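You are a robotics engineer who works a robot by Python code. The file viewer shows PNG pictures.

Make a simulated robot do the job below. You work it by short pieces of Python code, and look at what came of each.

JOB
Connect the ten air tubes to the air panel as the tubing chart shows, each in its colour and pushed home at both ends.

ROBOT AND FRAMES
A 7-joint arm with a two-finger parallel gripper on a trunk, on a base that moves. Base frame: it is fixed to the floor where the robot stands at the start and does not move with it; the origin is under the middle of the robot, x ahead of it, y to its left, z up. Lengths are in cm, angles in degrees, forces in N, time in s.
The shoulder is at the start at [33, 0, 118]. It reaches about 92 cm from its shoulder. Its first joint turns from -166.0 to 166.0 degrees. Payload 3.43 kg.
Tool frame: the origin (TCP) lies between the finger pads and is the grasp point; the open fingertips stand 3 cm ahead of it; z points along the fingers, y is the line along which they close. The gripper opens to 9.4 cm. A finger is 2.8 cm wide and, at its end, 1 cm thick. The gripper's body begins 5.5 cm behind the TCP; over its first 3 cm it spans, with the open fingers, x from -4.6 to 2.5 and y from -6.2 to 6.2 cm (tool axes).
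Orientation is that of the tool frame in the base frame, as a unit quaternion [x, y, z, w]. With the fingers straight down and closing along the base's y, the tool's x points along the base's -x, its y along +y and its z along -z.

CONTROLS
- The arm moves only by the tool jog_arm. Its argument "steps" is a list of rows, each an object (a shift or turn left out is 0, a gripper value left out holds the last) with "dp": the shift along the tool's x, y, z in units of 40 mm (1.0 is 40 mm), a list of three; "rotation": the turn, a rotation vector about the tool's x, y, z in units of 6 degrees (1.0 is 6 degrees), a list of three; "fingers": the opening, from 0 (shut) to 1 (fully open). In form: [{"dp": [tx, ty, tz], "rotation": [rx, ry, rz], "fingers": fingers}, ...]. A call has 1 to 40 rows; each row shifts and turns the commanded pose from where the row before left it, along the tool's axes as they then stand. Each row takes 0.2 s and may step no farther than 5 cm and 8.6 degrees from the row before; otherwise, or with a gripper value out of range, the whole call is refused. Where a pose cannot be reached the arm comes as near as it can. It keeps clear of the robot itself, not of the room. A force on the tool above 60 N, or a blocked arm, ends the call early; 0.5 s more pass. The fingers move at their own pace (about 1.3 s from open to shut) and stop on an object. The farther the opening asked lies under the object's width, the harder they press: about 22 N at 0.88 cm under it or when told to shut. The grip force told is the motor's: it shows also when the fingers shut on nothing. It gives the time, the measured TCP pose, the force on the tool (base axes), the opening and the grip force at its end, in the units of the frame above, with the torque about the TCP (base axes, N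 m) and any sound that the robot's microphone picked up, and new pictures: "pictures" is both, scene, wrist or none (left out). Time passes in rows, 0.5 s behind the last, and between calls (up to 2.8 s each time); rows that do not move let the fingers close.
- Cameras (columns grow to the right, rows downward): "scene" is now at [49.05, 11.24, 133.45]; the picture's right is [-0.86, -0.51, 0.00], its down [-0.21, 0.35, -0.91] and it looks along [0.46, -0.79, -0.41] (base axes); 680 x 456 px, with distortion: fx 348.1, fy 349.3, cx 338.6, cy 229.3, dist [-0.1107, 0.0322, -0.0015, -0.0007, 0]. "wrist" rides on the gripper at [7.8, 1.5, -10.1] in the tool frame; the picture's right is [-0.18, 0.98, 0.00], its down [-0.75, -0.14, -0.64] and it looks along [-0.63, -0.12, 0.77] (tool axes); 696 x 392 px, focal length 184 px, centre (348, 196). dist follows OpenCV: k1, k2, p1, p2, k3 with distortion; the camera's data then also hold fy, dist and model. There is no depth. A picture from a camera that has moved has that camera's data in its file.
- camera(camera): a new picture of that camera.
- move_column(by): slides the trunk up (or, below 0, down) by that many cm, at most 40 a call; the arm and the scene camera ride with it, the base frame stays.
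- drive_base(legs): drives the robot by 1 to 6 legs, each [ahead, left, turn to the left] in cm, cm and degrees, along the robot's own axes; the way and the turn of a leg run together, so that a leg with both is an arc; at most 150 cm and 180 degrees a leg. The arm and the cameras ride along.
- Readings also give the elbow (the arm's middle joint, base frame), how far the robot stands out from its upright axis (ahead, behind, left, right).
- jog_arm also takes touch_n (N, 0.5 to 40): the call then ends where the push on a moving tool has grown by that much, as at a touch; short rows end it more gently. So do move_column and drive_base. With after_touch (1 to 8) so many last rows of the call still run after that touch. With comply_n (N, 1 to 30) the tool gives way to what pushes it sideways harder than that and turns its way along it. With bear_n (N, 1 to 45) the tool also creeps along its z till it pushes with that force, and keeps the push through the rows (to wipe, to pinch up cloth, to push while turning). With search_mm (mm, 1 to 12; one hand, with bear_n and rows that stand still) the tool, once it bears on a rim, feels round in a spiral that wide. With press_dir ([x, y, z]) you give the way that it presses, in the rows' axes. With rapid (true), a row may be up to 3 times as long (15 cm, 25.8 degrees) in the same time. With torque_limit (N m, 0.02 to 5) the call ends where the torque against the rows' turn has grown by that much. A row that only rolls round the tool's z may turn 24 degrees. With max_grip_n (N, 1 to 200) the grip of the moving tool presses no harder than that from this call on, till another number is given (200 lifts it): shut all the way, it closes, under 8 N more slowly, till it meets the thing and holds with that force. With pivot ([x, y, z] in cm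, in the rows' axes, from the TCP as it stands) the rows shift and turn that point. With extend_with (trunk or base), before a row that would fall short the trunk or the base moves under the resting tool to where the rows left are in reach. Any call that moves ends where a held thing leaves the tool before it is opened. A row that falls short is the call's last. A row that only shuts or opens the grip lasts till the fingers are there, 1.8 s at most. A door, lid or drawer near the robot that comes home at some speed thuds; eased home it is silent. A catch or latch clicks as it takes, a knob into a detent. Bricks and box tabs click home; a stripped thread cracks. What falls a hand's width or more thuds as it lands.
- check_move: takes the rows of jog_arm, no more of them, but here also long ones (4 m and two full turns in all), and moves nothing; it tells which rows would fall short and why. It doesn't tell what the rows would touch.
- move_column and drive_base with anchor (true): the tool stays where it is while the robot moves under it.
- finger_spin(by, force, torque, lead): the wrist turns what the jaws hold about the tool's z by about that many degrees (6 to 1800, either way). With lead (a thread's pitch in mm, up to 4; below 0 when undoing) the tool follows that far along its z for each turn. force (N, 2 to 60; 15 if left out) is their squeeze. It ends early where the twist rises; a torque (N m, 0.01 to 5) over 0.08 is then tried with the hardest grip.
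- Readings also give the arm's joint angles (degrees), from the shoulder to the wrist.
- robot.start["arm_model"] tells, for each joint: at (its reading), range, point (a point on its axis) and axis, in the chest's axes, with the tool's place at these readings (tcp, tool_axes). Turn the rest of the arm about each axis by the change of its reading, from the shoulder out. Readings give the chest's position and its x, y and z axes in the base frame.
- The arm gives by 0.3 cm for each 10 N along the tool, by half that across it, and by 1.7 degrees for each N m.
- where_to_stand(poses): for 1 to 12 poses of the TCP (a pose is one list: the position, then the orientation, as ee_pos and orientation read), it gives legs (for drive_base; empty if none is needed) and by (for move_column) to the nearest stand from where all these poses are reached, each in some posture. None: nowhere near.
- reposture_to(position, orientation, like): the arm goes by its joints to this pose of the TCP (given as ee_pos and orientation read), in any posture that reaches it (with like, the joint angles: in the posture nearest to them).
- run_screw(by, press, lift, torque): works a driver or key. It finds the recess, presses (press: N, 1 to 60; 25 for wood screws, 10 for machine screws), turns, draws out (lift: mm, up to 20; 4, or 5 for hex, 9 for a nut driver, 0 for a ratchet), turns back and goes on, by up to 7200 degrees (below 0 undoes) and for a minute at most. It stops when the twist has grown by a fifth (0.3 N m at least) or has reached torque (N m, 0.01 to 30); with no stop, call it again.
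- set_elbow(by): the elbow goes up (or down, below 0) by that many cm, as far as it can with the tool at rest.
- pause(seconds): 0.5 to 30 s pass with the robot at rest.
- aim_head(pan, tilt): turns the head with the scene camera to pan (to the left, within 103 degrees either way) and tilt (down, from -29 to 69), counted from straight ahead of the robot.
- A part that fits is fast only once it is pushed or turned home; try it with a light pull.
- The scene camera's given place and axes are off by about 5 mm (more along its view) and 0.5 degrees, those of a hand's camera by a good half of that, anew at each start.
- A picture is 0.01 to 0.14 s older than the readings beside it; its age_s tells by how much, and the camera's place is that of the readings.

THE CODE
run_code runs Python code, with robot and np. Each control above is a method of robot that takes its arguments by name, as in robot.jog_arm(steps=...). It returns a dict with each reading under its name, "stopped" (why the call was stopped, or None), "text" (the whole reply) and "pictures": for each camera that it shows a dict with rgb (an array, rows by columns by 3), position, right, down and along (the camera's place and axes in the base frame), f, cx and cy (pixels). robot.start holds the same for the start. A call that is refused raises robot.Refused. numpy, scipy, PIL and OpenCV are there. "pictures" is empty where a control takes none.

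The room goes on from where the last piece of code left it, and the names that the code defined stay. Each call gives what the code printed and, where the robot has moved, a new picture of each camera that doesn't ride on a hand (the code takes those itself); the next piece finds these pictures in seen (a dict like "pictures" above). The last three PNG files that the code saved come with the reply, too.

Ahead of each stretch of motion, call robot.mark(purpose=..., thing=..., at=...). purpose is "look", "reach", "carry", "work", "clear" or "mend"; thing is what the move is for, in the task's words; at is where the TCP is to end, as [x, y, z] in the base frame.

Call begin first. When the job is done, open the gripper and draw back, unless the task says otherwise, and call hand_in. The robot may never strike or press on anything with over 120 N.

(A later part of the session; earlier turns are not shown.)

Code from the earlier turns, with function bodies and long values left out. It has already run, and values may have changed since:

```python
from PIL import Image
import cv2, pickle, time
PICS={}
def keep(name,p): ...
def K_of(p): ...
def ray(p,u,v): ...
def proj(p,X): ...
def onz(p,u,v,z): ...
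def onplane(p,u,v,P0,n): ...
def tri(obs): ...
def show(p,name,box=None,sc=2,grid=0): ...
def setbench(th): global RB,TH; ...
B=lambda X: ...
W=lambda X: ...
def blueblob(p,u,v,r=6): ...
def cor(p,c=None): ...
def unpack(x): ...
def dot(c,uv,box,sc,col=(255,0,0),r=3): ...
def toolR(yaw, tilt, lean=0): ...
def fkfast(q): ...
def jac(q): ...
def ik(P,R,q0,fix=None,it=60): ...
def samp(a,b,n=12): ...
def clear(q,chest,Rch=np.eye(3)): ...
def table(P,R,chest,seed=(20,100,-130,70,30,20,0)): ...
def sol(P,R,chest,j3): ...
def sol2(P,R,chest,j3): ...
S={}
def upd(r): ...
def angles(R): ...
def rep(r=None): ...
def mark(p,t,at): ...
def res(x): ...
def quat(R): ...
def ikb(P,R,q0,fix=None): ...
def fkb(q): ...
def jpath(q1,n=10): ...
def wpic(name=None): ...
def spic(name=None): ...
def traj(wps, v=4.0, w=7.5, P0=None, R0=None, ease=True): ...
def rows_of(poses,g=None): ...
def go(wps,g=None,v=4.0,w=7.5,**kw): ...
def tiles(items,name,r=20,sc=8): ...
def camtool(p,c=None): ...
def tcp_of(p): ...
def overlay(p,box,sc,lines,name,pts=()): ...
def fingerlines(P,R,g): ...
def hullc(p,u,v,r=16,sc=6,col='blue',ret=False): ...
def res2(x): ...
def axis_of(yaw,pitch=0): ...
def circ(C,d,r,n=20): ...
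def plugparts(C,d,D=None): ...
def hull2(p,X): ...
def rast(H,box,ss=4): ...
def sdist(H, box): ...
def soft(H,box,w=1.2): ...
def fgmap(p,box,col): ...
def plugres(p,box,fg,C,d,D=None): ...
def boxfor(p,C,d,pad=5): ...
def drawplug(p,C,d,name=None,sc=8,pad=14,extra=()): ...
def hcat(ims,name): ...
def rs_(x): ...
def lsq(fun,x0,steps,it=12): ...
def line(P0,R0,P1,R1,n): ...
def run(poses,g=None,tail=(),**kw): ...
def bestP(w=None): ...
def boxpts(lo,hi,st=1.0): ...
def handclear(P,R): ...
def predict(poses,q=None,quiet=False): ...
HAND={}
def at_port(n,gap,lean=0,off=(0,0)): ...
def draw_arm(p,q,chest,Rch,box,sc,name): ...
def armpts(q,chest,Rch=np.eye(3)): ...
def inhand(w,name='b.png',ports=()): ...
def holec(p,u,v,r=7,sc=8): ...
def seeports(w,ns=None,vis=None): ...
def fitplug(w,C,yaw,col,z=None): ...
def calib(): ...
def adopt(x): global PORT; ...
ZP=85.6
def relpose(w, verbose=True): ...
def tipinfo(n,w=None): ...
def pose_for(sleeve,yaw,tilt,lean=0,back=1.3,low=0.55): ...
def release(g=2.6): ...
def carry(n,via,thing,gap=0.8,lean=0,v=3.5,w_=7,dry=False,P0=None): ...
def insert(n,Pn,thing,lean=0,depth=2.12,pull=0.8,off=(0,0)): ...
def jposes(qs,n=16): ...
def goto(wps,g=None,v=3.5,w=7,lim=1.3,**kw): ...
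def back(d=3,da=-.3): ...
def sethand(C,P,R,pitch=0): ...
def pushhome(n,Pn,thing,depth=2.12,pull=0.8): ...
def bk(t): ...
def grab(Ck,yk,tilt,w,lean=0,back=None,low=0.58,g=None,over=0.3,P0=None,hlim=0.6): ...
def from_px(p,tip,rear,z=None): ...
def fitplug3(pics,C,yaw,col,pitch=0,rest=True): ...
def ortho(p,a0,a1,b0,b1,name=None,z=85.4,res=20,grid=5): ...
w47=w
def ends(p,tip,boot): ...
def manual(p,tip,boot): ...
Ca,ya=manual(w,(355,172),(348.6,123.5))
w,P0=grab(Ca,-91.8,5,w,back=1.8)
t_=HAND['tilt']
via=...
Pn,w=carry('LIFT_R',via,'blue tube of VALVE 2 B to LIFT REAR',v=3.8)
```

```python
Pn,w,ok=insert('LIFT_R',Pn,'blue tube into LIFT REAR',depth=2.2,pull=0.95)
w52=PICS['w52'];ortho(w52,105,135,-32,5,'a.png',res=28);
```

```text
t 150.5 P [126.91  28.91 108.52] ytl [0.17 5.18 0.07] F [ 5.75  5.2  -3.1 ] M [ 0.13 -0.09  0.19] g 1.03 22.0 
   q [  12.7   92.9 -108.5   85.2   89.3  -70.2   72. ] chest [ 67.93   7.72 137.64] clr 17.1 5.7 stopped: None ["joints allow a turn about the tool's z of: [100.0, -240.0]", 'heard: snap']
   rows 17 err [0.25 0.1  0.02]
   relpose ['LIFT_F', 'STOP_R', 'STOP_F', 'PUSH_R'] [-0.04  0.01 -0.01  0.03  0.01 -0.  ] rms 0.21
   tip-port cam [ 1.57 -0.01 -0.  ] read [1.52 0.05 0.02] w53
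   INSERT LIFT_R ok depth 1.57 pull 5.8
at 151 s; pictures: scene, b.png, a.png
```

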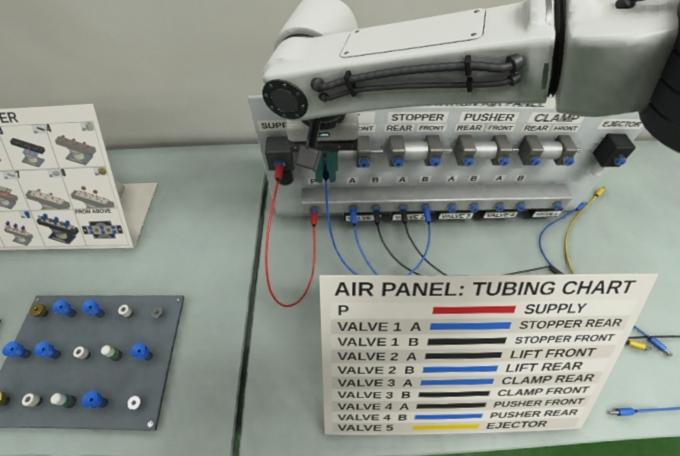

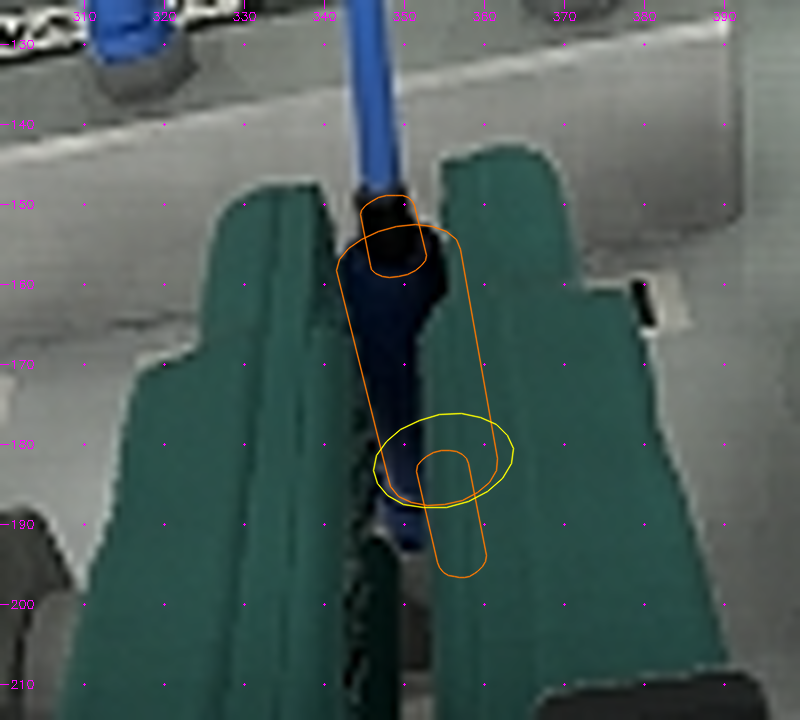

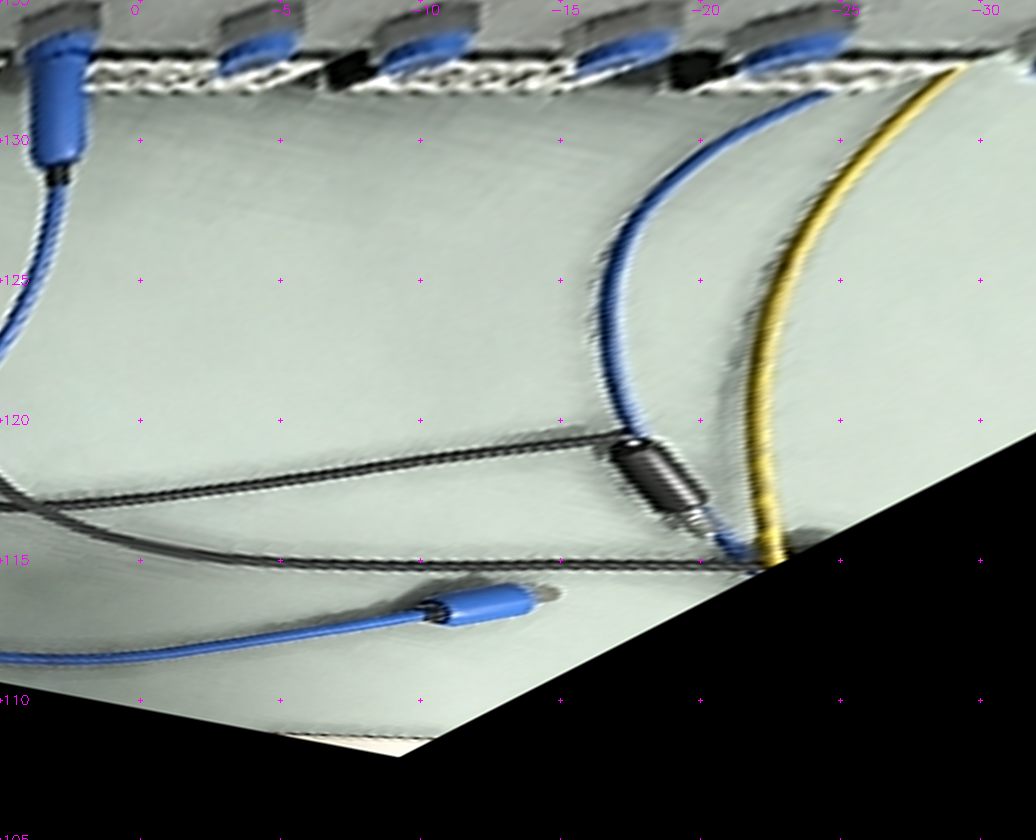

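```python
s=spic();print(s['name']);ortho(s,88,150,-76,-5,'a.png',res=14)
Cy,yy=from_px(w47,(258.5,211),(256.5,196.5));Cd,yd=from_px(w47,(259.5,222),(271,212.5))
K3={'yelN':([101.8,-29,85.6],-110,0),'blueDN':([101.5,-33.3,85.6],-140,0),'putY':([113,-69,85.6],-125,0),'putD':([108.5,-59,85.6],-130,0),'2Aend':([114.5,-24,85.6],-90,10),'blueB':([113.6,-12.5,85.6],-85,0),'blueB10':([113.6,-12.5,85.6],-85,10),'blackA':([117.7,-18.5,85.6],-135,5),
'LIFT_F':([127.7,22.4,106],0,10),'STOP_R':([127.7,16.6,106],0,0),'3A':([125.4,3.9,93],0,20),'4B':([125.4,-10.7,93],0,20),'5':([125.4,-18.9,93],0,20),'blackC':([103.6,-20.6,85.6],90,20),'blueC':([91.2,-20.6,85.6],90,20)}
for ch in ([72,-15,138],[74,-22,138],[76,-28,138]):
    ch=np.array(ch,float);print(ch)
    for n,(s_,y,t) in K3.items():
        o=''
        for j3 in (-135,-118):
            q=sol(*pose_for(s_,y,t),ch,j3)
            o+=' | none' if q is None else ' | %s %.1f %.1f'%(np.round(q).astype(int),*clear(q,ch))
        print('   %-9s'%n,o)
```

```text
s54
   plug [102.1  -28.65  85.6 ] yaw -110 len 4.2
   plug [102.09 -32.98  85.6 ] yaw -143 len 4.6
[ 72. -15. 138.]
   yelN       | [  85   70 -135  124   45  -69  166] 10.3 23.2 | none
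   blueDN     | [  88   73 -135  122   48  -65 -169] 13.6 24.4 | [ 114   32 -118  119   29 -101  154] 10.6 25.0
   putY       | none | none
   putD       | [  74   84 -135   75   96  -45  131] 33.2 30.2 | [  82   74 -118   75   79  -60  131] 33.1 30.2
   2Aend      | [  50   81 -135  108   59  -62  164] 3.6 11.1 | [  62   60 -118  107   47  -84  148] 3.0 11.0
   blueB      | [  41   81 -135  111   61  -53  169] -0.1 11.6 | [  54   60 -118  110   51  -78  153] -0.4 11.6
   blueB10    | none | [  49   59 -118  109   47  -87  158] -0.7 11.9
   blackA     | [  39   84 -135  101   75  -52 -155] 5.3 6.1 | [  50   68 -118  100   63  -74 -164] 4.9 5.9
   LIFT_F     | [ -16  105 -135   74  111  -52   80] 16.0 6.2 | [  -9   97 -118   75   94  -64   84] 16.0 6.2
   STOP_R     | [ -11  106 -135   72  125  -56   65] 19.9 3.9 | [  -4   98 -118   73  107  -66   72] 19.8 3.9
   3A         | [  14   91 -135  102   53  -50  110] 2.9 4.9 | [  23   76 -118  102   47  -67   95] 2.7 4.9
   4B         | [  35   91 -135  109   45  -48   99] 3.2 5.2 | [  45   73 -118  109   42  -66   80] 2.7 5.2
   5          | [  46   91 -135  109   45  -44   89] 5.4 5.8 | [  56   73 -118  109   43  -63   70] 4.7 5.8
   blackC     | [  78   74 -135  122   62  -48  -37] 9.3 21.2 | [ 106   33 -118  121   48  -94  -65] 6.7 21.5
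   blueC      | none | none
[ 74. -22. 138.]
   yelN       | [  90   56 -135  129   36  -84  166] 10.3 23.1 | none
   blueDN     | [  93   61 -135  128   39  -79 -167] 13.8 24.3 | none
   putY       | [  68   82 -135   60  108  -47  114] 33.4 34.6 | [  74   74 -118   61   88  -58  117] 33.4 34.7
   putD       | [  80   85 -135   93   79  -46  150] 34.8 32.0 | [  89   70 -118   93   67  -65  144] 34.6 31.2
   2Aend      | none | [  58   56 -118  111   44  -89  156] 3.2 11.0
   blueB      | none | [  46   58 -118  111   49  -80  162] -0.4 11.7
   blueB10    | none | [  39   59 -118  110   48  -88  168] -0.6 11.9
   blackA     | [  33   84 -135  105   72  -53 -144] 5.5 6.5 | [  44   66 -118  104   60  -76 -155] 5.5 6.1
   LIFT_F     | [ -26  102 -135   62  114  -56   79] 16.1 6.2 | [ -20   95 -118   64   97  -66   83] 16.0 6.2
   STOP_R     | [ -20  103 -135   63  127  -59   67] 19.9 3.9 | [ -14   96 -118   65  109  -68   73] 19.7 3.9
   3A         | [   4   92 -135  100   57  -51  115] 3.1 4.9 | [  13   76 -118   99   49  -68  102] 2.7 4.9
   4B         | [  27   90 -135  111   45  -52  108] 3.4 5.2 | [  37   72 -118  110   41  -70   89] 3.1 5.2
   5          | [  39   90 -135  113   42  -50   99] 6.2 5.8 | [  50   70 -118  112   40  -69   79] 4.7 5.8
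   blackC     | [  79   64 -135  127   51  -58  -28] 10.2 21.3 | none
   blueC      | none | none
[ 76. -28. 138.]
   yelN       | none | none
   blueDN     | none | none
   putY       | [  74   85 -135   81   91  -45  134] 35.2 35.8 | [  83   73 -118   81   75  -61  131] 35.2 35.6
   putD       | [  83   83 -135  105   67  -50  163] 35.2 33.6 | [  95   65 -118  104   57  -72  151] 35.2 32.0
   2Aend      | none | [  51   54 -118  113   43  -93  164] 3.6 11.0
   blueB      | [  23   80 -135  113   59  -55 -171] 0.4 11.6 | [  38   58 -118  111   49  -80  171] -0.1 11.6
   blueB10    | [  16   82 -135  110   64  -63 -168] -0.3 11.9 | none
   blackA     | [  26   84 -135  106   71  -54 -136] 5.7 6.6 | [  38   65 -118  105   60  -77 -147] 5.5 6.4
   LIFT_F     | [ -36   97 -135   46  118  -62   75] 16.1 6.2 | [ -31   92 -118   48  100  -68   79] 16.0 6.2
   STOP_R     | [ -29   99 -135   51  129  -64   67] 19.9 3.9 | [ -23   94 -118   54  111  -70   73] 18.4 3.9
   3A         | [  -4   92 -135   96   61  -52  118] 3.3 4.9 | [   4   77 -118   95   52  -68  107] 2.9 4.9
   4B         | [  19   91 -135  111   47  -54  114] 3.6 5.2 | [  29   72 -118  110   41  -73   96] 3.2 5.2
   5          | [  32   89 -135  115   42  -54  107] 7.1 5.8 | [  43   69 -118  114   38  -73   86] 5.1 5.8
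   blackC     | none | none
   blueC      | none | none
at 151 s; pictures: a.png
```

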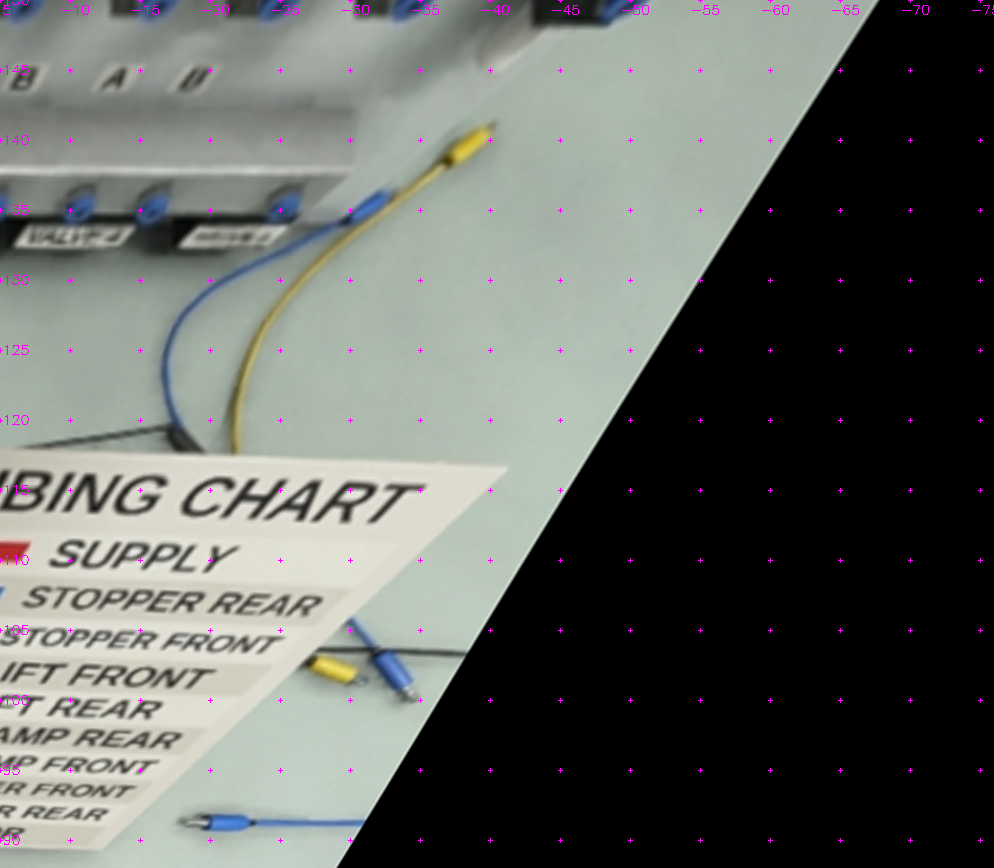

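```python
mark('clear','blue tube',[122,22,114]);release(2.6)
goto([back(2.5,-.6),(np.array([122,22,114]),toolR(8,3))],v=4,w=7)
mark('reach','yellow tube lying on the black tubes',[122,2,114])
r=upd(robot.drive_base(legs=[[0,-21,0]]));rep()
r=upd(robot.aim_head(pan=-28,tilt=57))
s=spic();print(s['name'],B(s['position']));show(s,'a.png');ortho(s,86,160,-80,0,'b.png',res=13);
```

```text
released g 2.6 F [ 0.22 -0.06  0.4 ] []
  pred n 4 ok True q_end [  27.  100. -105.  103.   93.  -72.   66.] arm [17.5   7.36] [3 0] hand [12.3   4.09 30.97] [0 0 0] 
     qmin [  14.   95. -107.   88.   91.  -73.   66.] qmax [  27.  100. -105.  103.   93.  -71.   73.] maxstep [6. 3. 2. 7. 2. 1. 3.]
t 153.6 P [121.63  21.8  114.34] ytl [ 7.76  2.98 -0.01] F [0.76 0.26 0.1 ] M [-0.02 -0.    0.01] g 2.6 0.0 
   q [  27.1   99.7 -104.5  104.2   93.2  -72.5   67.3] chest [ 67.95   7.74 137.91] clr 17.4 12.8 stopped: None ["joints allow a turn about the tool's z of: [100.0, -240.0]"]
   rows 4 err [-0.37 -0.2   0.34] 0.24 deg
t 155.3 P [121.14   1.   114.34] ytl [ 7.99  2.87 -0.02] F [-0.22  0.57  0.7 ] M [-0.05 -0.    0.02] g 2.6 0.1 
   q [  27.    99.7 -104.5  104.1   93.4  -72.6   67.2] chest [ 67.6  -13.27 138.06] clr 17.8 13.2 stopped: None []
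s55 [ 85.37   2.63 148.47]
at 157 s; pictures: scene, a.png, b.png
```

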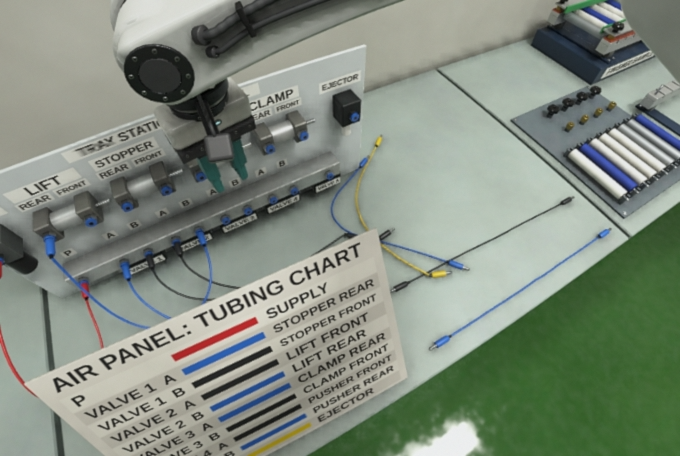

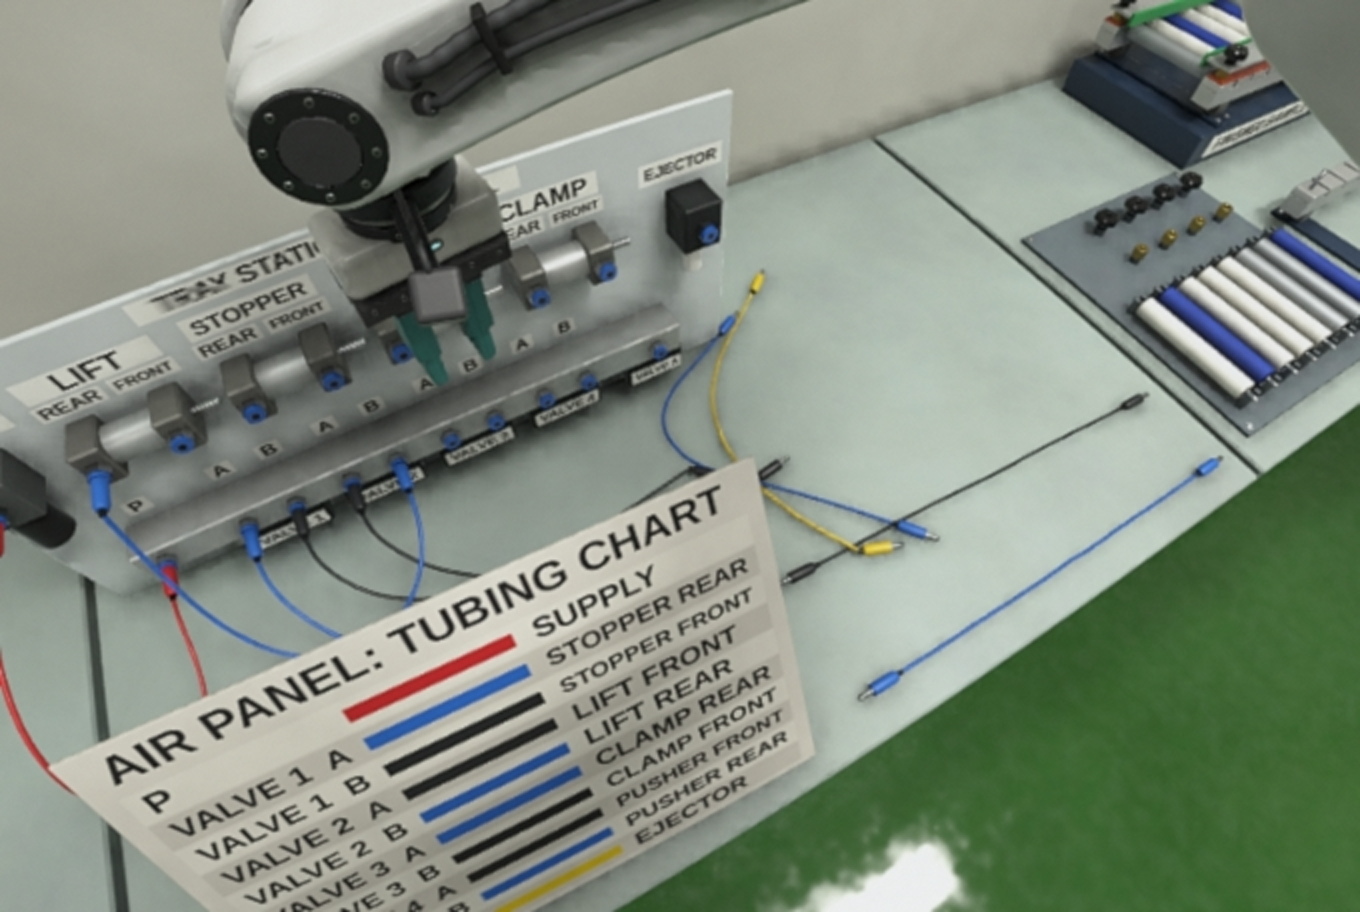

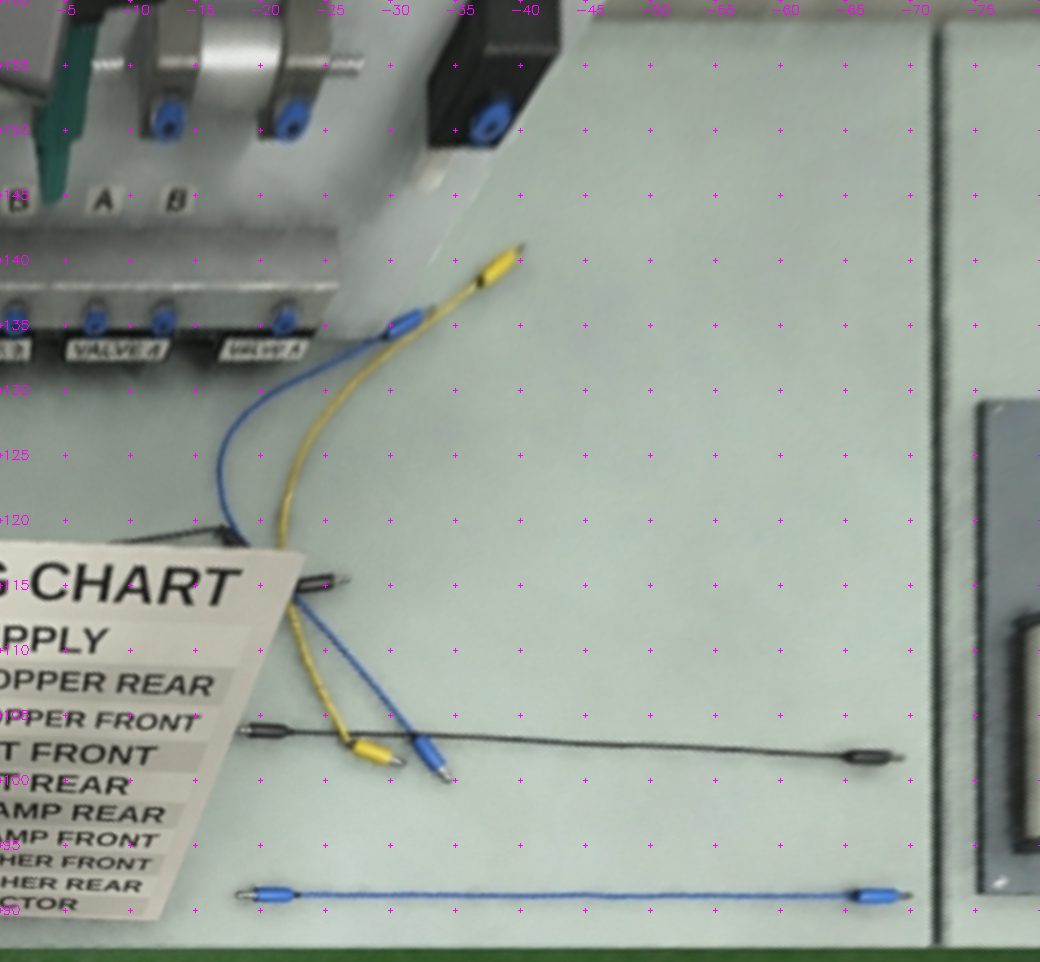

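```python
Cy,yy,e=fitplug(s,Cy,yy,'yellow');print(Cy,yy,e)
Pg,Rg=pose_for(Cy,yy+180,18,back=1.0);Ph=Pg+[0,0,3.5]
mark('reach','yellow tube lying on the black tubes',Pg)
goto([(np.array([119,-17,109]),toolR(35,8)),(np.array([109,-28,100]),toolR(60,15)),(Ph,Rg)],g=1.9,v=4.2,w=7.5)
w=wpic();Cy,yy,e=fitplug(w,Cy,yy,'yellow');print(w['name'],Cy,yy,e);show(w,'a.png');drawplug(cor(w),Cy,axis_of(yy),'b.png',pad=25);
```

```text
[102.28 -28.26  85.6 ] -116.91252441813164 0.16363907661488603
  pred n 13 ok True q_end [  82.   83. -134.  121.   63.  -41.  -16.] arm [12.68 12.84] [6 2] hand [ 9.11  9.19 11.32] [ 3  5 12] 
     qmin [  30.   83. -134.  106.   63.  -71.  -16.] qmax [  82.   99. -105.  122.   92.  -41.   63.] maxstep [ 5.  3.  4.  3.  5.  3. 10.]
t 159.8 P [102.16 -28.66  91.77] ytl [63.08 17.81 -0.11] F [-0.18  0.37  0.4 ] M [-0.    0.01 -0.01] g 1.87 0.1 
   q [  81.6   82.8 -133.8  121.3   62.1  -41.2  -15. ] chest [ 67.59 -13.3  138.02] clr 15.4 25.6 stopped: None ["joints allow a turn about the tool's z of: [240.0, -170.0]"]
   rows 13 err [ 0.15  0.14 -0.07] 0.22 deg
w56 [102.65 -27.94  85.6 ] -120.36337321771228 0.2585473884966376
at 160 s; pictures: scene, a.png, b.png
```

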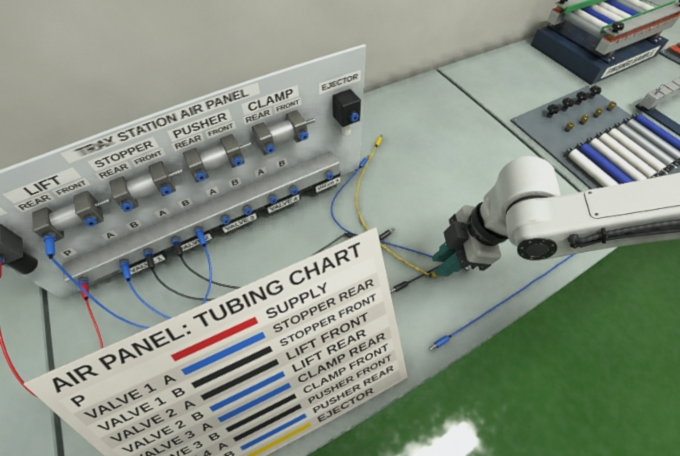

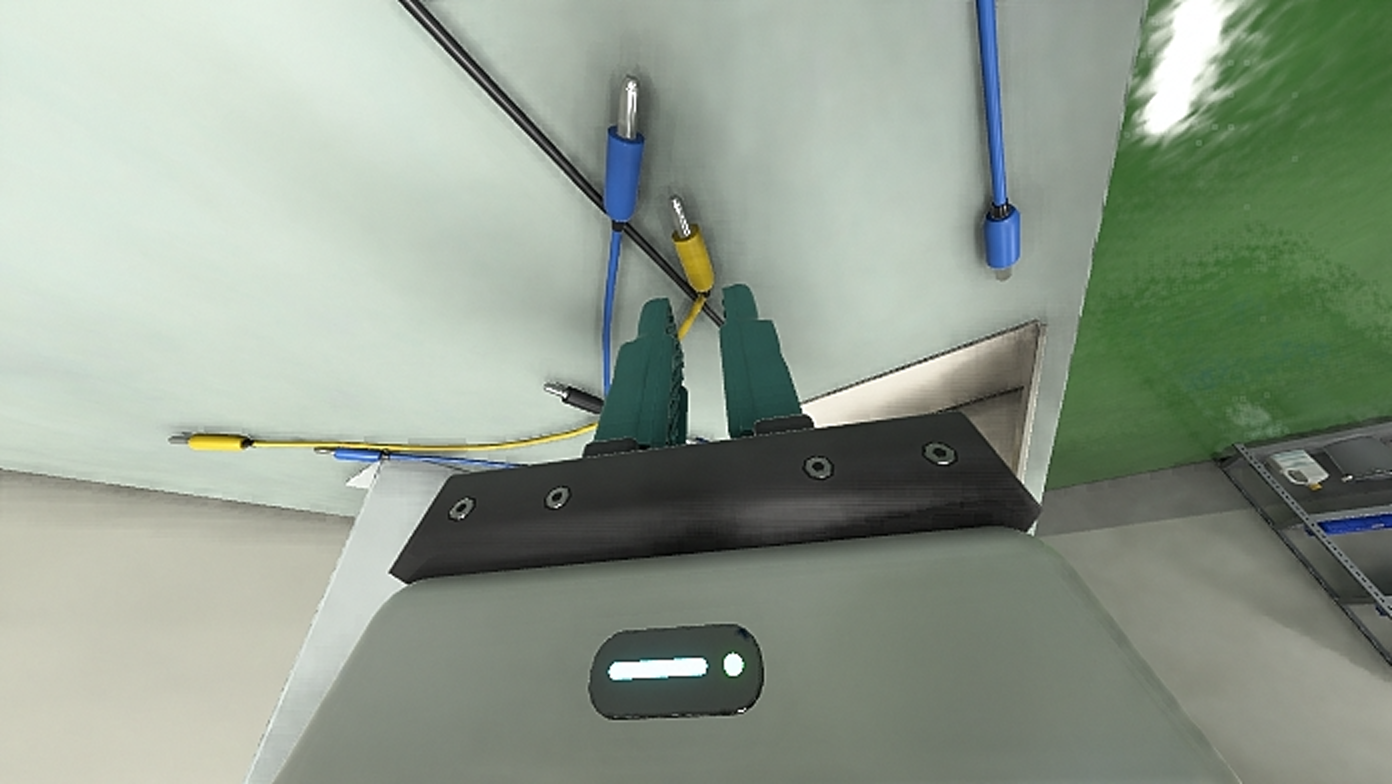

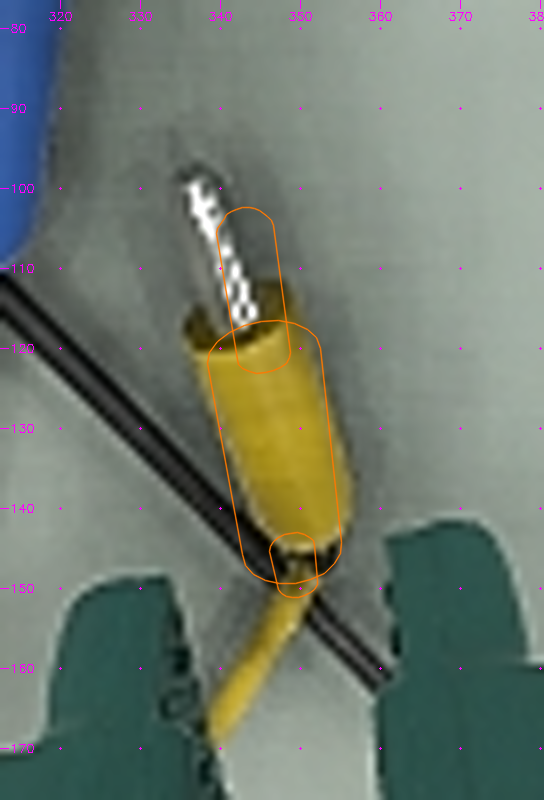

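```python
def foot(p,Ck,yaw,tilt,back,g,name='a.png',half=6,res=70,z=85.35):
    a0,a1,b0,b1=Ck[0]-half,Ck[0]+half,Ck[1]-half,Ck[1]+half
    im=ortho(p,a0,a1,b0,b1,None,z,res,grid=1);Pg,Rg=pose_for(Ck,yaw,tilt,back=back)
    L=min(2.8,0.45/max(1e-3,np.sin(np.radians(tilt))))
    f_=lambda X:(int((b1-X[1])*res),int((a1-X[0])*res))
    for s_ in (1,-1):
        for l,col in ((2.8,(255,160,0)),(L,(255,0,0))):
            pts=[Pg+Rg@np.array([x_,s_*y_,3]) for x_,y_ in ((1.4,g/2),(1.4,g/2+1),(1.4-l,g/2+1),(1.4-l,g/2))]
            cv2.polylines(im,[np.array([f_(X) for X in pts])],True,col,1,cv2.LINE_AA)
    Image.fromarray(im).save(name)
Cy,yy=manual(w,(337,97),(351.3,150));print(Cy,yy)
foot(w,Cy+[-.1,0,0],yy+180,20,1.5,1.75)
```

```text
w56 [101.24 -31.05  85.6 ] [103.52 -26.15  85.6 ] apparent length 5.41
[102.58 -28.16  85.6 ] -114.93745506574828
at 160 s; pictures: a.png
```

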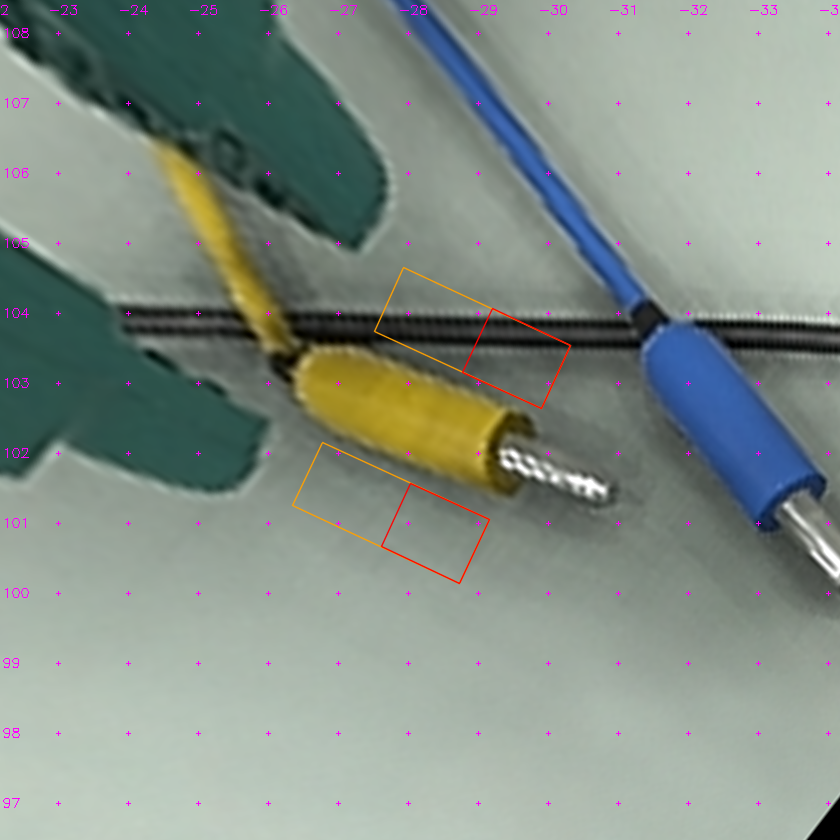

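```python
w,P0=grab(Cy+[-.15,-.1,0],yy+180+2,20,w,back=1.8)
Rq=toolR(65,15)
wps=[(P0+[0,-.5,5],S['R']),(np.array([102,-43,104]),toolR(70,15)),(np.array([104,-64,106]),toolR(65,12)),(np.array([110.5,-65,95]),toolR(58,17)),(pose_for([113,-63.5,85.75],55,20,back=1.8))]
o=predict(traj(wps,4.2,7.5))
```

```text
pred n 13 ok True q_end [  80.   80. -137.  115.   67.  -35.  -26.] arm [15.74 25.8 ] [0 0] hand [13.44 24.15  7.37] [ 0  0 12] 
     qmin [  80.   80. -137.  115.   63.  -40.  -26.] qmax [  81.   83. -134.  120.   67.  -35.  -17.] maxstep [0. 1. 0. 1. 1. 1. 2.]
t 163.4 P [101.81 -29.7   88.21] ytl [67.16 20.29 -0.23] F [ 0.22 -0.57  1.2 ] M [-0.   -0.03  0.01] g 1.0 21.6 
   q [  85.    76.2 -132.4  115.5   66.5  -42.3  -29.7] chest [ 67.59 -13.3  138.03] clr 15.9 26.9 stopped: None ['mean force: [-0.31, -0.06, 0.75]', "joints allow a turn about the tool's z of: [250.0, -150.0]", 'a touch in row 12; it went on from row 14']
   grasp P [101.8  -29.68  88.39] aim [101.84 -29.66  88.32]
   hand [-0.48  0.    3.15] tilt 20.3
  pred n 17 ok False q_end [ 63.  64. -79.  29.  89. -70. -95.] arm [16.44 26.42] [0 1] hand [14.65 24.18  7.85] [ 0  1 16] 
     qmin [  63.   64. -131.   29.   68.  -76.  -99.] qmax [ 91.  97. -79. 124. 113. -43. -29.] maxstep [11.  9. 24. 22. 23.  4.  9.]
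at 163 s; pictures: scene, b.png
```

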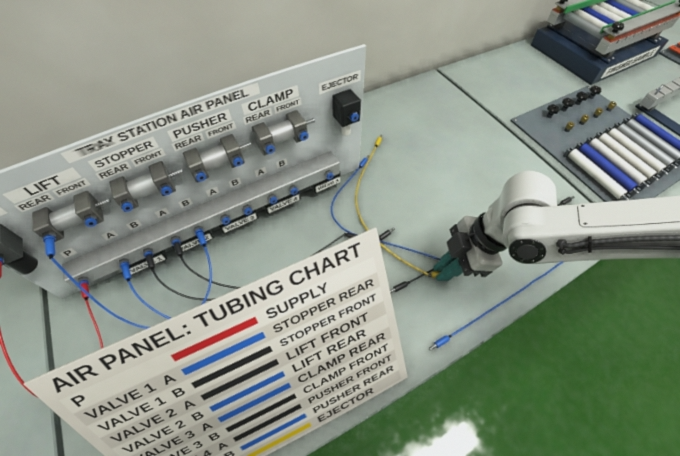

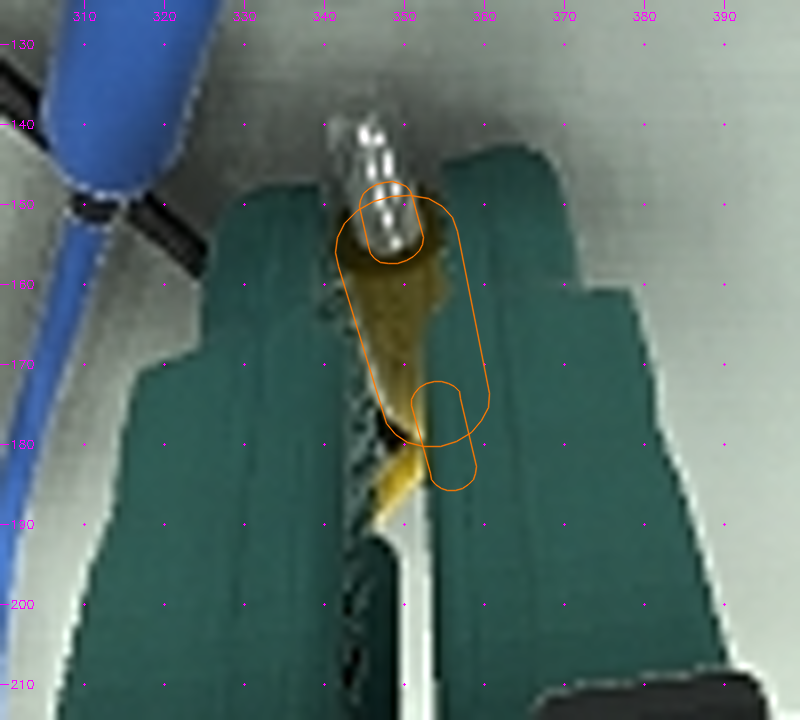

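```python
Pend=np.array([109.5,-61,88.75]);Rend=toolR(55,3)
wps=[(P0+[0,-.5,5],S['R']),(np.array([103,-42,104]),toolR(66,10)),(np.array([103,-62,106]),toolR(58,0)),(np.array([107.5,-62.5,95]),toolR(55,2)),(Pend,Rend)]
mark('carry','yellow tube, aside off the black tubes',Pend)
goto(wps,v=4.2,w=7.5)
s=spic();ortho(s,86,160,-80,0,'b.png',res=13);w=wpic();show(w,'a.png');
```

```text
pred n 16 ok True q_end [  66.   74. -118.   48.  100.  -58.  -73.] arm [16.45 26.36] [0 1] hand [14.65 23.9   9.12] [ 0  2 15] 
     qmin [  66.   74. -131.   48.   68.  -63.  -73.] qmax [  88.   99. -118.  124.  101.  -43.  -28.] maxstep [4. 5. 3. 9. 6. 2. 5.]
t 167.0 P [109.35 -60.93  88.91] ytl [54.97  2.96  0.31] F [ 0.22 -0.57  0.4 ] M [-0.01 -0.    0.01] g 1.0 21.7 
   q [  66.9   74.7 -117.6   50.4   98.8  -58.4  -71.6] chest [ 67.59 -13.26 137.91] clr 32.0 30.9 stopped: None ["joints allow a turn about the tool's z of: [250.0, -100.0]"]
   rows 16 err [-0.15  0.07  0.16] 0.32 deg
at 168 s; pictures: scene, b.png, a.png
```

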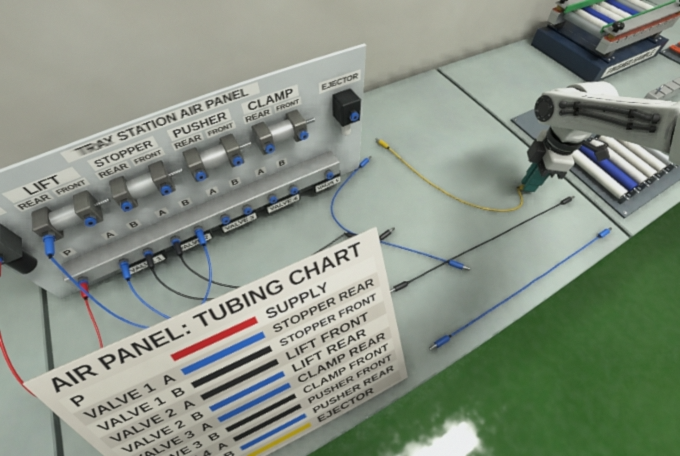

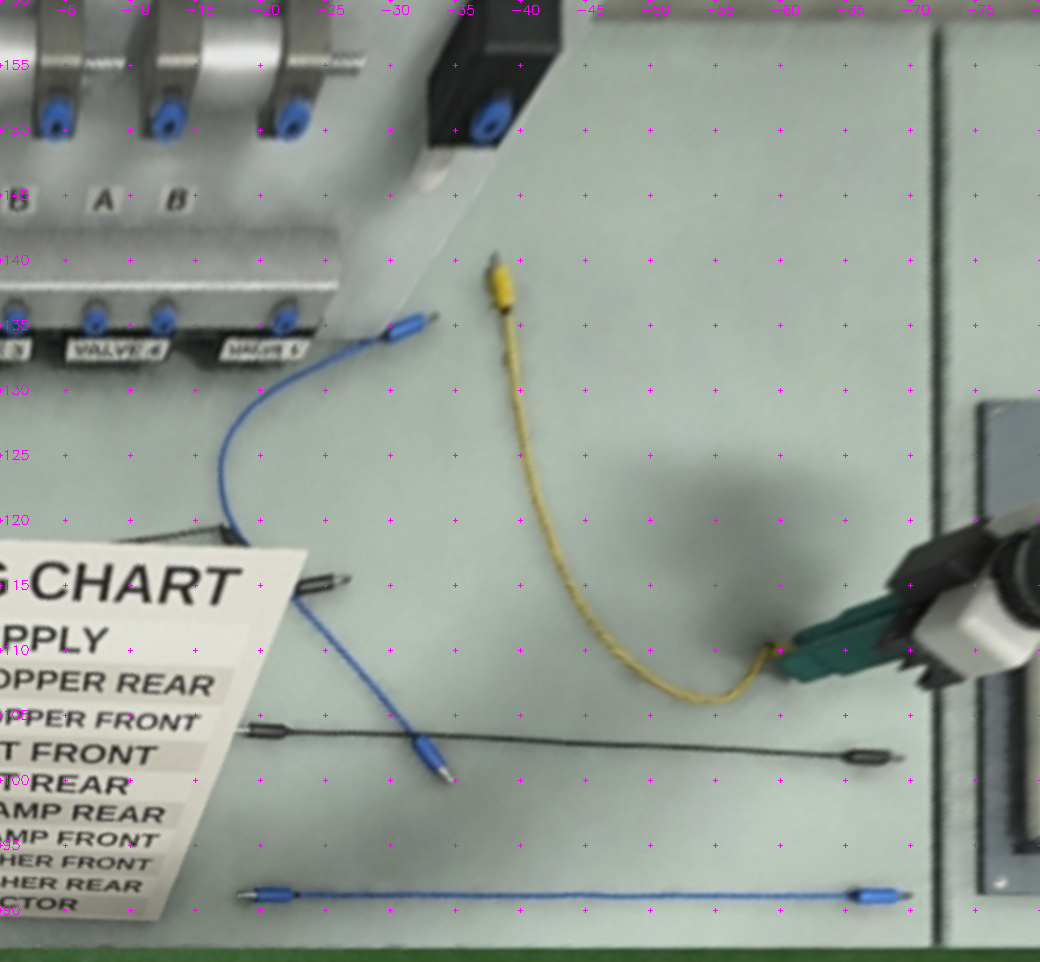

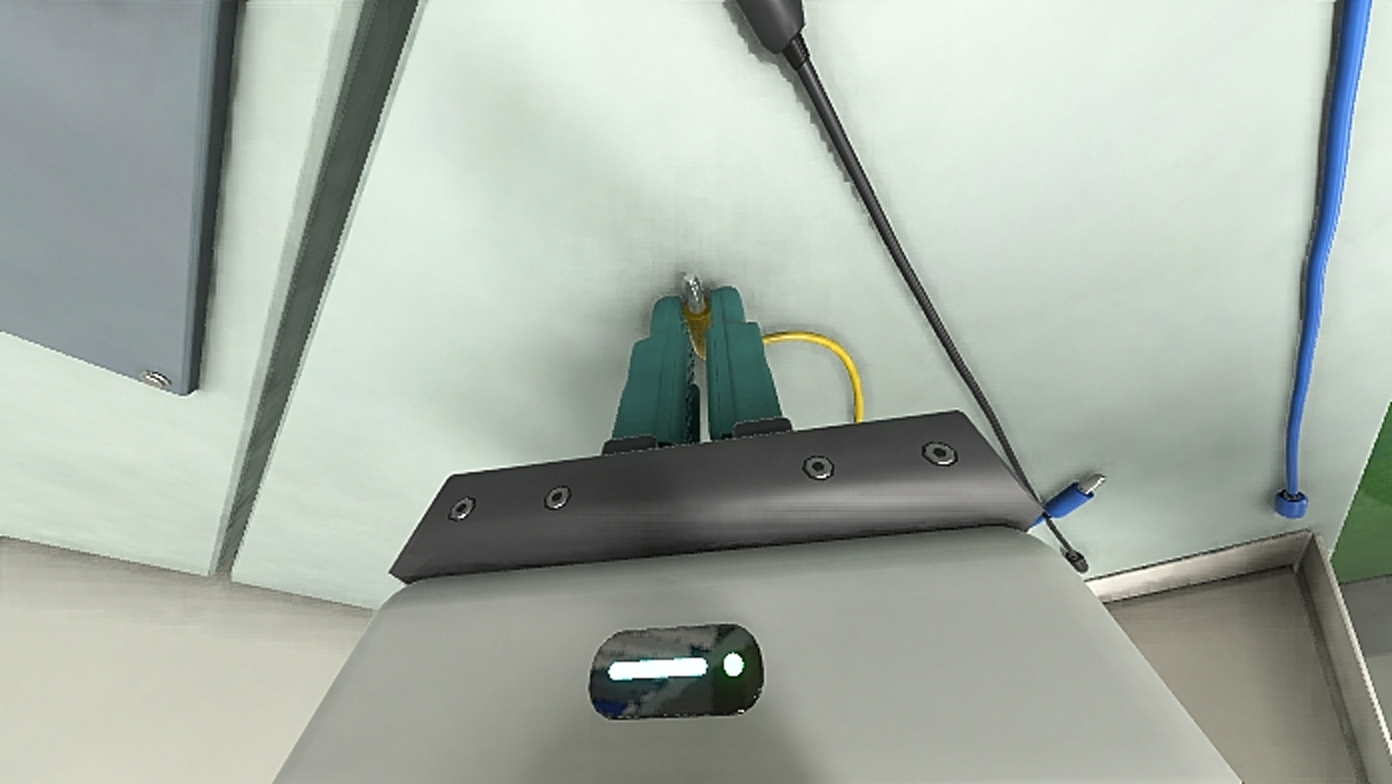

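```python
Cd,yd=manual(PICS['w56'],(315.5,37),(308.8,116));print(Cd,yd)
Pg,Rg=pose_for(Cd,yd+180,18,back=1.3);Ph=Pg+[0,0,3]
mark('clear','yellow tube',S['P']+[0,0,4]);release(2.2)
mark('reach','spare blue tube lying on the black tubes',Pg)
goto([(S['P']+[-.3,.5,4],S['R']),(np.array([104,-45,95]),toolR(45,12)),(Ph,Rg)],v=4.2,w=7.5)
w=wpic();Cd,yd,e=fitplug(w,Cd,yd,'blue');print(w['name'],Cd,yd,e);drawplug(cor(w),Cd,axis_of(yd),'b.png',pad=25);foot(w,Cd,yd+180,18,1.3,2.2,res=55)
```

```text
w56 [ 99.96 -34.51  85.6 ] [104.   -31.29  85.6 ] apparent length 5.16
[102.35 -32.6   85.6 ] -141.43633226388792
   released g 2.2 F [-1.32  0.44 -1.1 ] []
  pred n 9 ok True q_end [  91.   78. -132.  120.   53.  -44.    5.] arm [18.34 28.35] [8 8] hand [16.53 26.42 10.82] [8 8 8] 
     qmin [  69.   78. -132.   56.   53.  -59.  -69.] qmax [  91.   88. -118.  120.   99.  -43.    5.] maxstep [ 6.  5.  2. 15. 10.  4. 11.]
t 171.2 P [101.79 -33.01  91.16] ytl [38.92 17.95 -0.17] F [ 0.   0.  -0.1] M [-0.    0.01  0.01] g 2.2 0.1 
   q [  91.7   76.6 -131.1  120.4   53.   -46.1    3.4] chest [ 67.57 -13.27 137.89] clr 18.0 28.2 stopped: None ["joints allow a turn about the tool's z of: [220.0, -200.0]"]
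   rows 9 err [ 0.14  0.15 -0.18] 0.40 deg
w60 [102.35 -32.66  85.6 ] -142.1991342877302 0.27181164051688966
at 171 s; pictures: scene, b.png, a.png
```

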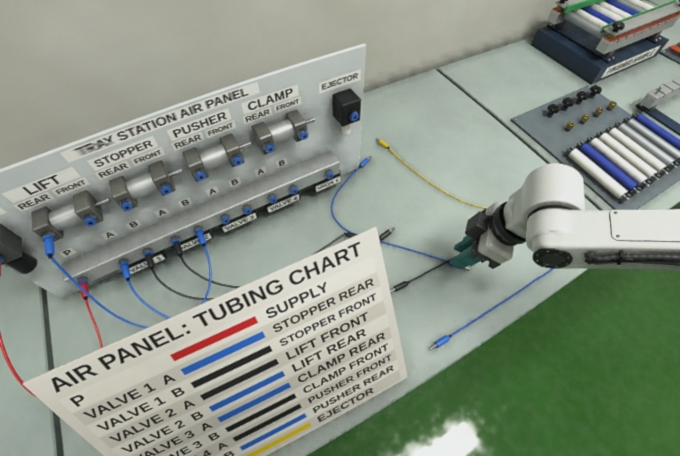

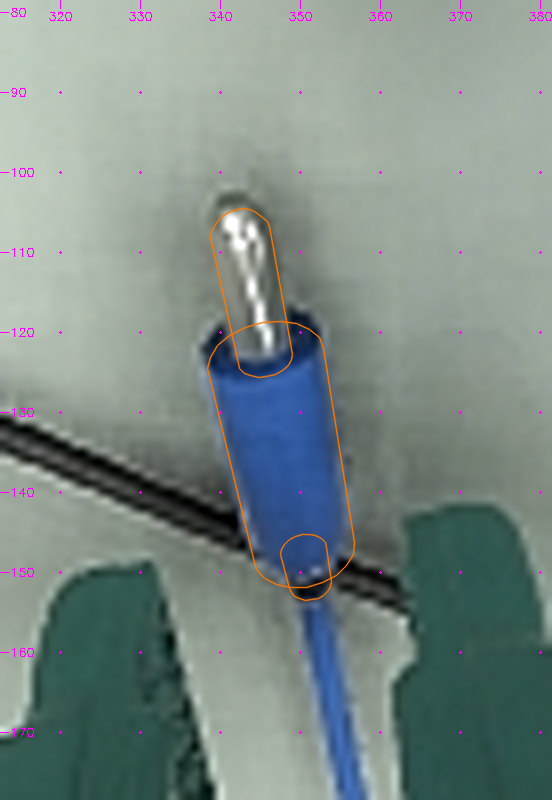

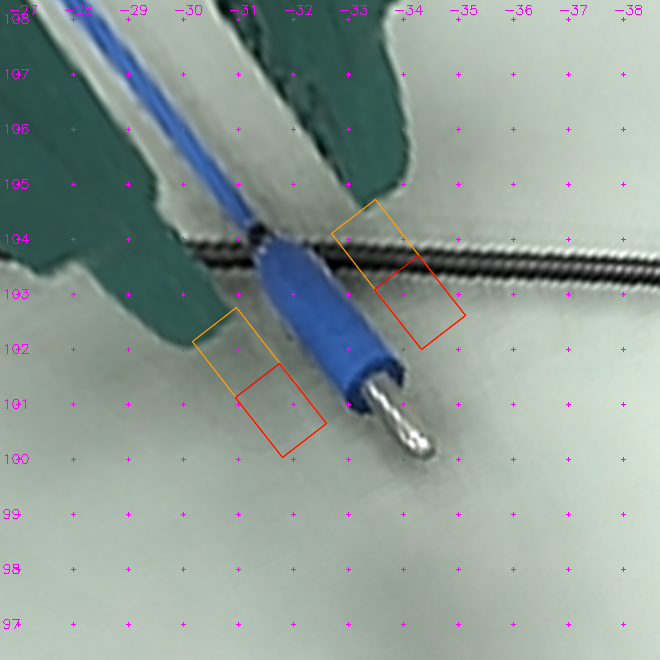

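```python
w,P0=grab(Cd,yd+180,18,w,back=1.5)
assert 0.9<S['g']<1.15
Pend,Rend=pose_for([97.3,-55,85.8],65,18,back=1.5)
wps=[(P0+[1,-.5,7],S['R']),(np.array([102,-40,110]),toolR(38,12)),(np.array([93,-48,111]),toolR(40,8)),(np.array([94.5,-51,97]),toolR(55,15)),(Pend,Rend)]
mark('carry','spare blue tube, aside off the black tubes',Pend)
goto(wps,v=4.2,w=7.5)
s=spic();ortho(s,86,160,-80,0,'b.png',res=13);
```

```text
pred n 11 ok True q_end [  92.   73. -133.  116.   51.  -44.    3.] arm [17.48 28.38] [10  0] hand [16.55 26.55  7.49] [ 0  0 10] 
     qmin [  92.   73. -133.  116.   51.  -46.    3.] qmax [  92.   76. -132.  120.   53.  -44.    3.] maxstep [0. 1. 0. 1. 0. 0. 0.]
t 175.0 P [101.36 -33.54  88.34] ytl [37.51 17.81 -0.04] F [ 0.65 -0.68  0.5 ] M [-0.01 -0.    0.02] g 1.03 22.0 
   q [  92.2   73.5 -133.   116.6   51.   -44.9    3. ] chest [ 67.57 -13.27 137.88] clr 17.7 29.2 stopped: None ['mean force: [0.45, -0.13, 1.21]', "joints allow a turn about the tool's z of: [230.0, -190.0]", 'a touch in row 11; it went on from row 12']
   grasp P [101.37 -33.54  88.37] aim [101.49 -33.33  88.31]
   hand [-0.41  0.    3.04] tilt 17.8
  pred n 16 ok True q_end [  93.   77. -120.   80.  101.  -55.  -83.] arm [18.17 27.78] [0 1] hand [17.01 25.12  8.02] [ 0  2 15] 
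     qmin [  92.   76. -131.   80.   53.  -55.  -83.] qmax [ 106.  106. -112.  130.  101.  -46.    4.] maxstep [ 5.  5.  4. 12.  8.  2. 12.]
t 178.7 P [ 96.87 -55.98  88.52] ytl [65.17 18.26 -0.02] F [ 0.24 -0.15 -0.4 ] M [ 0.04 -0.    0.  ] g 1.03 21.6 
   q [  93.    75.9 -118.8   80.2  100.4  -56.   -83.5] chest [ 67.54 -13.25 137.98] clr 38.2 41.2 stopped: None ["joints allow a turn about the tool's z of: [270.0, -90.0]"]
   rows 16 err [ 0.03  0.02 -0.02] 0.31 deg
at 179 s; pictures: scene, b.png
```

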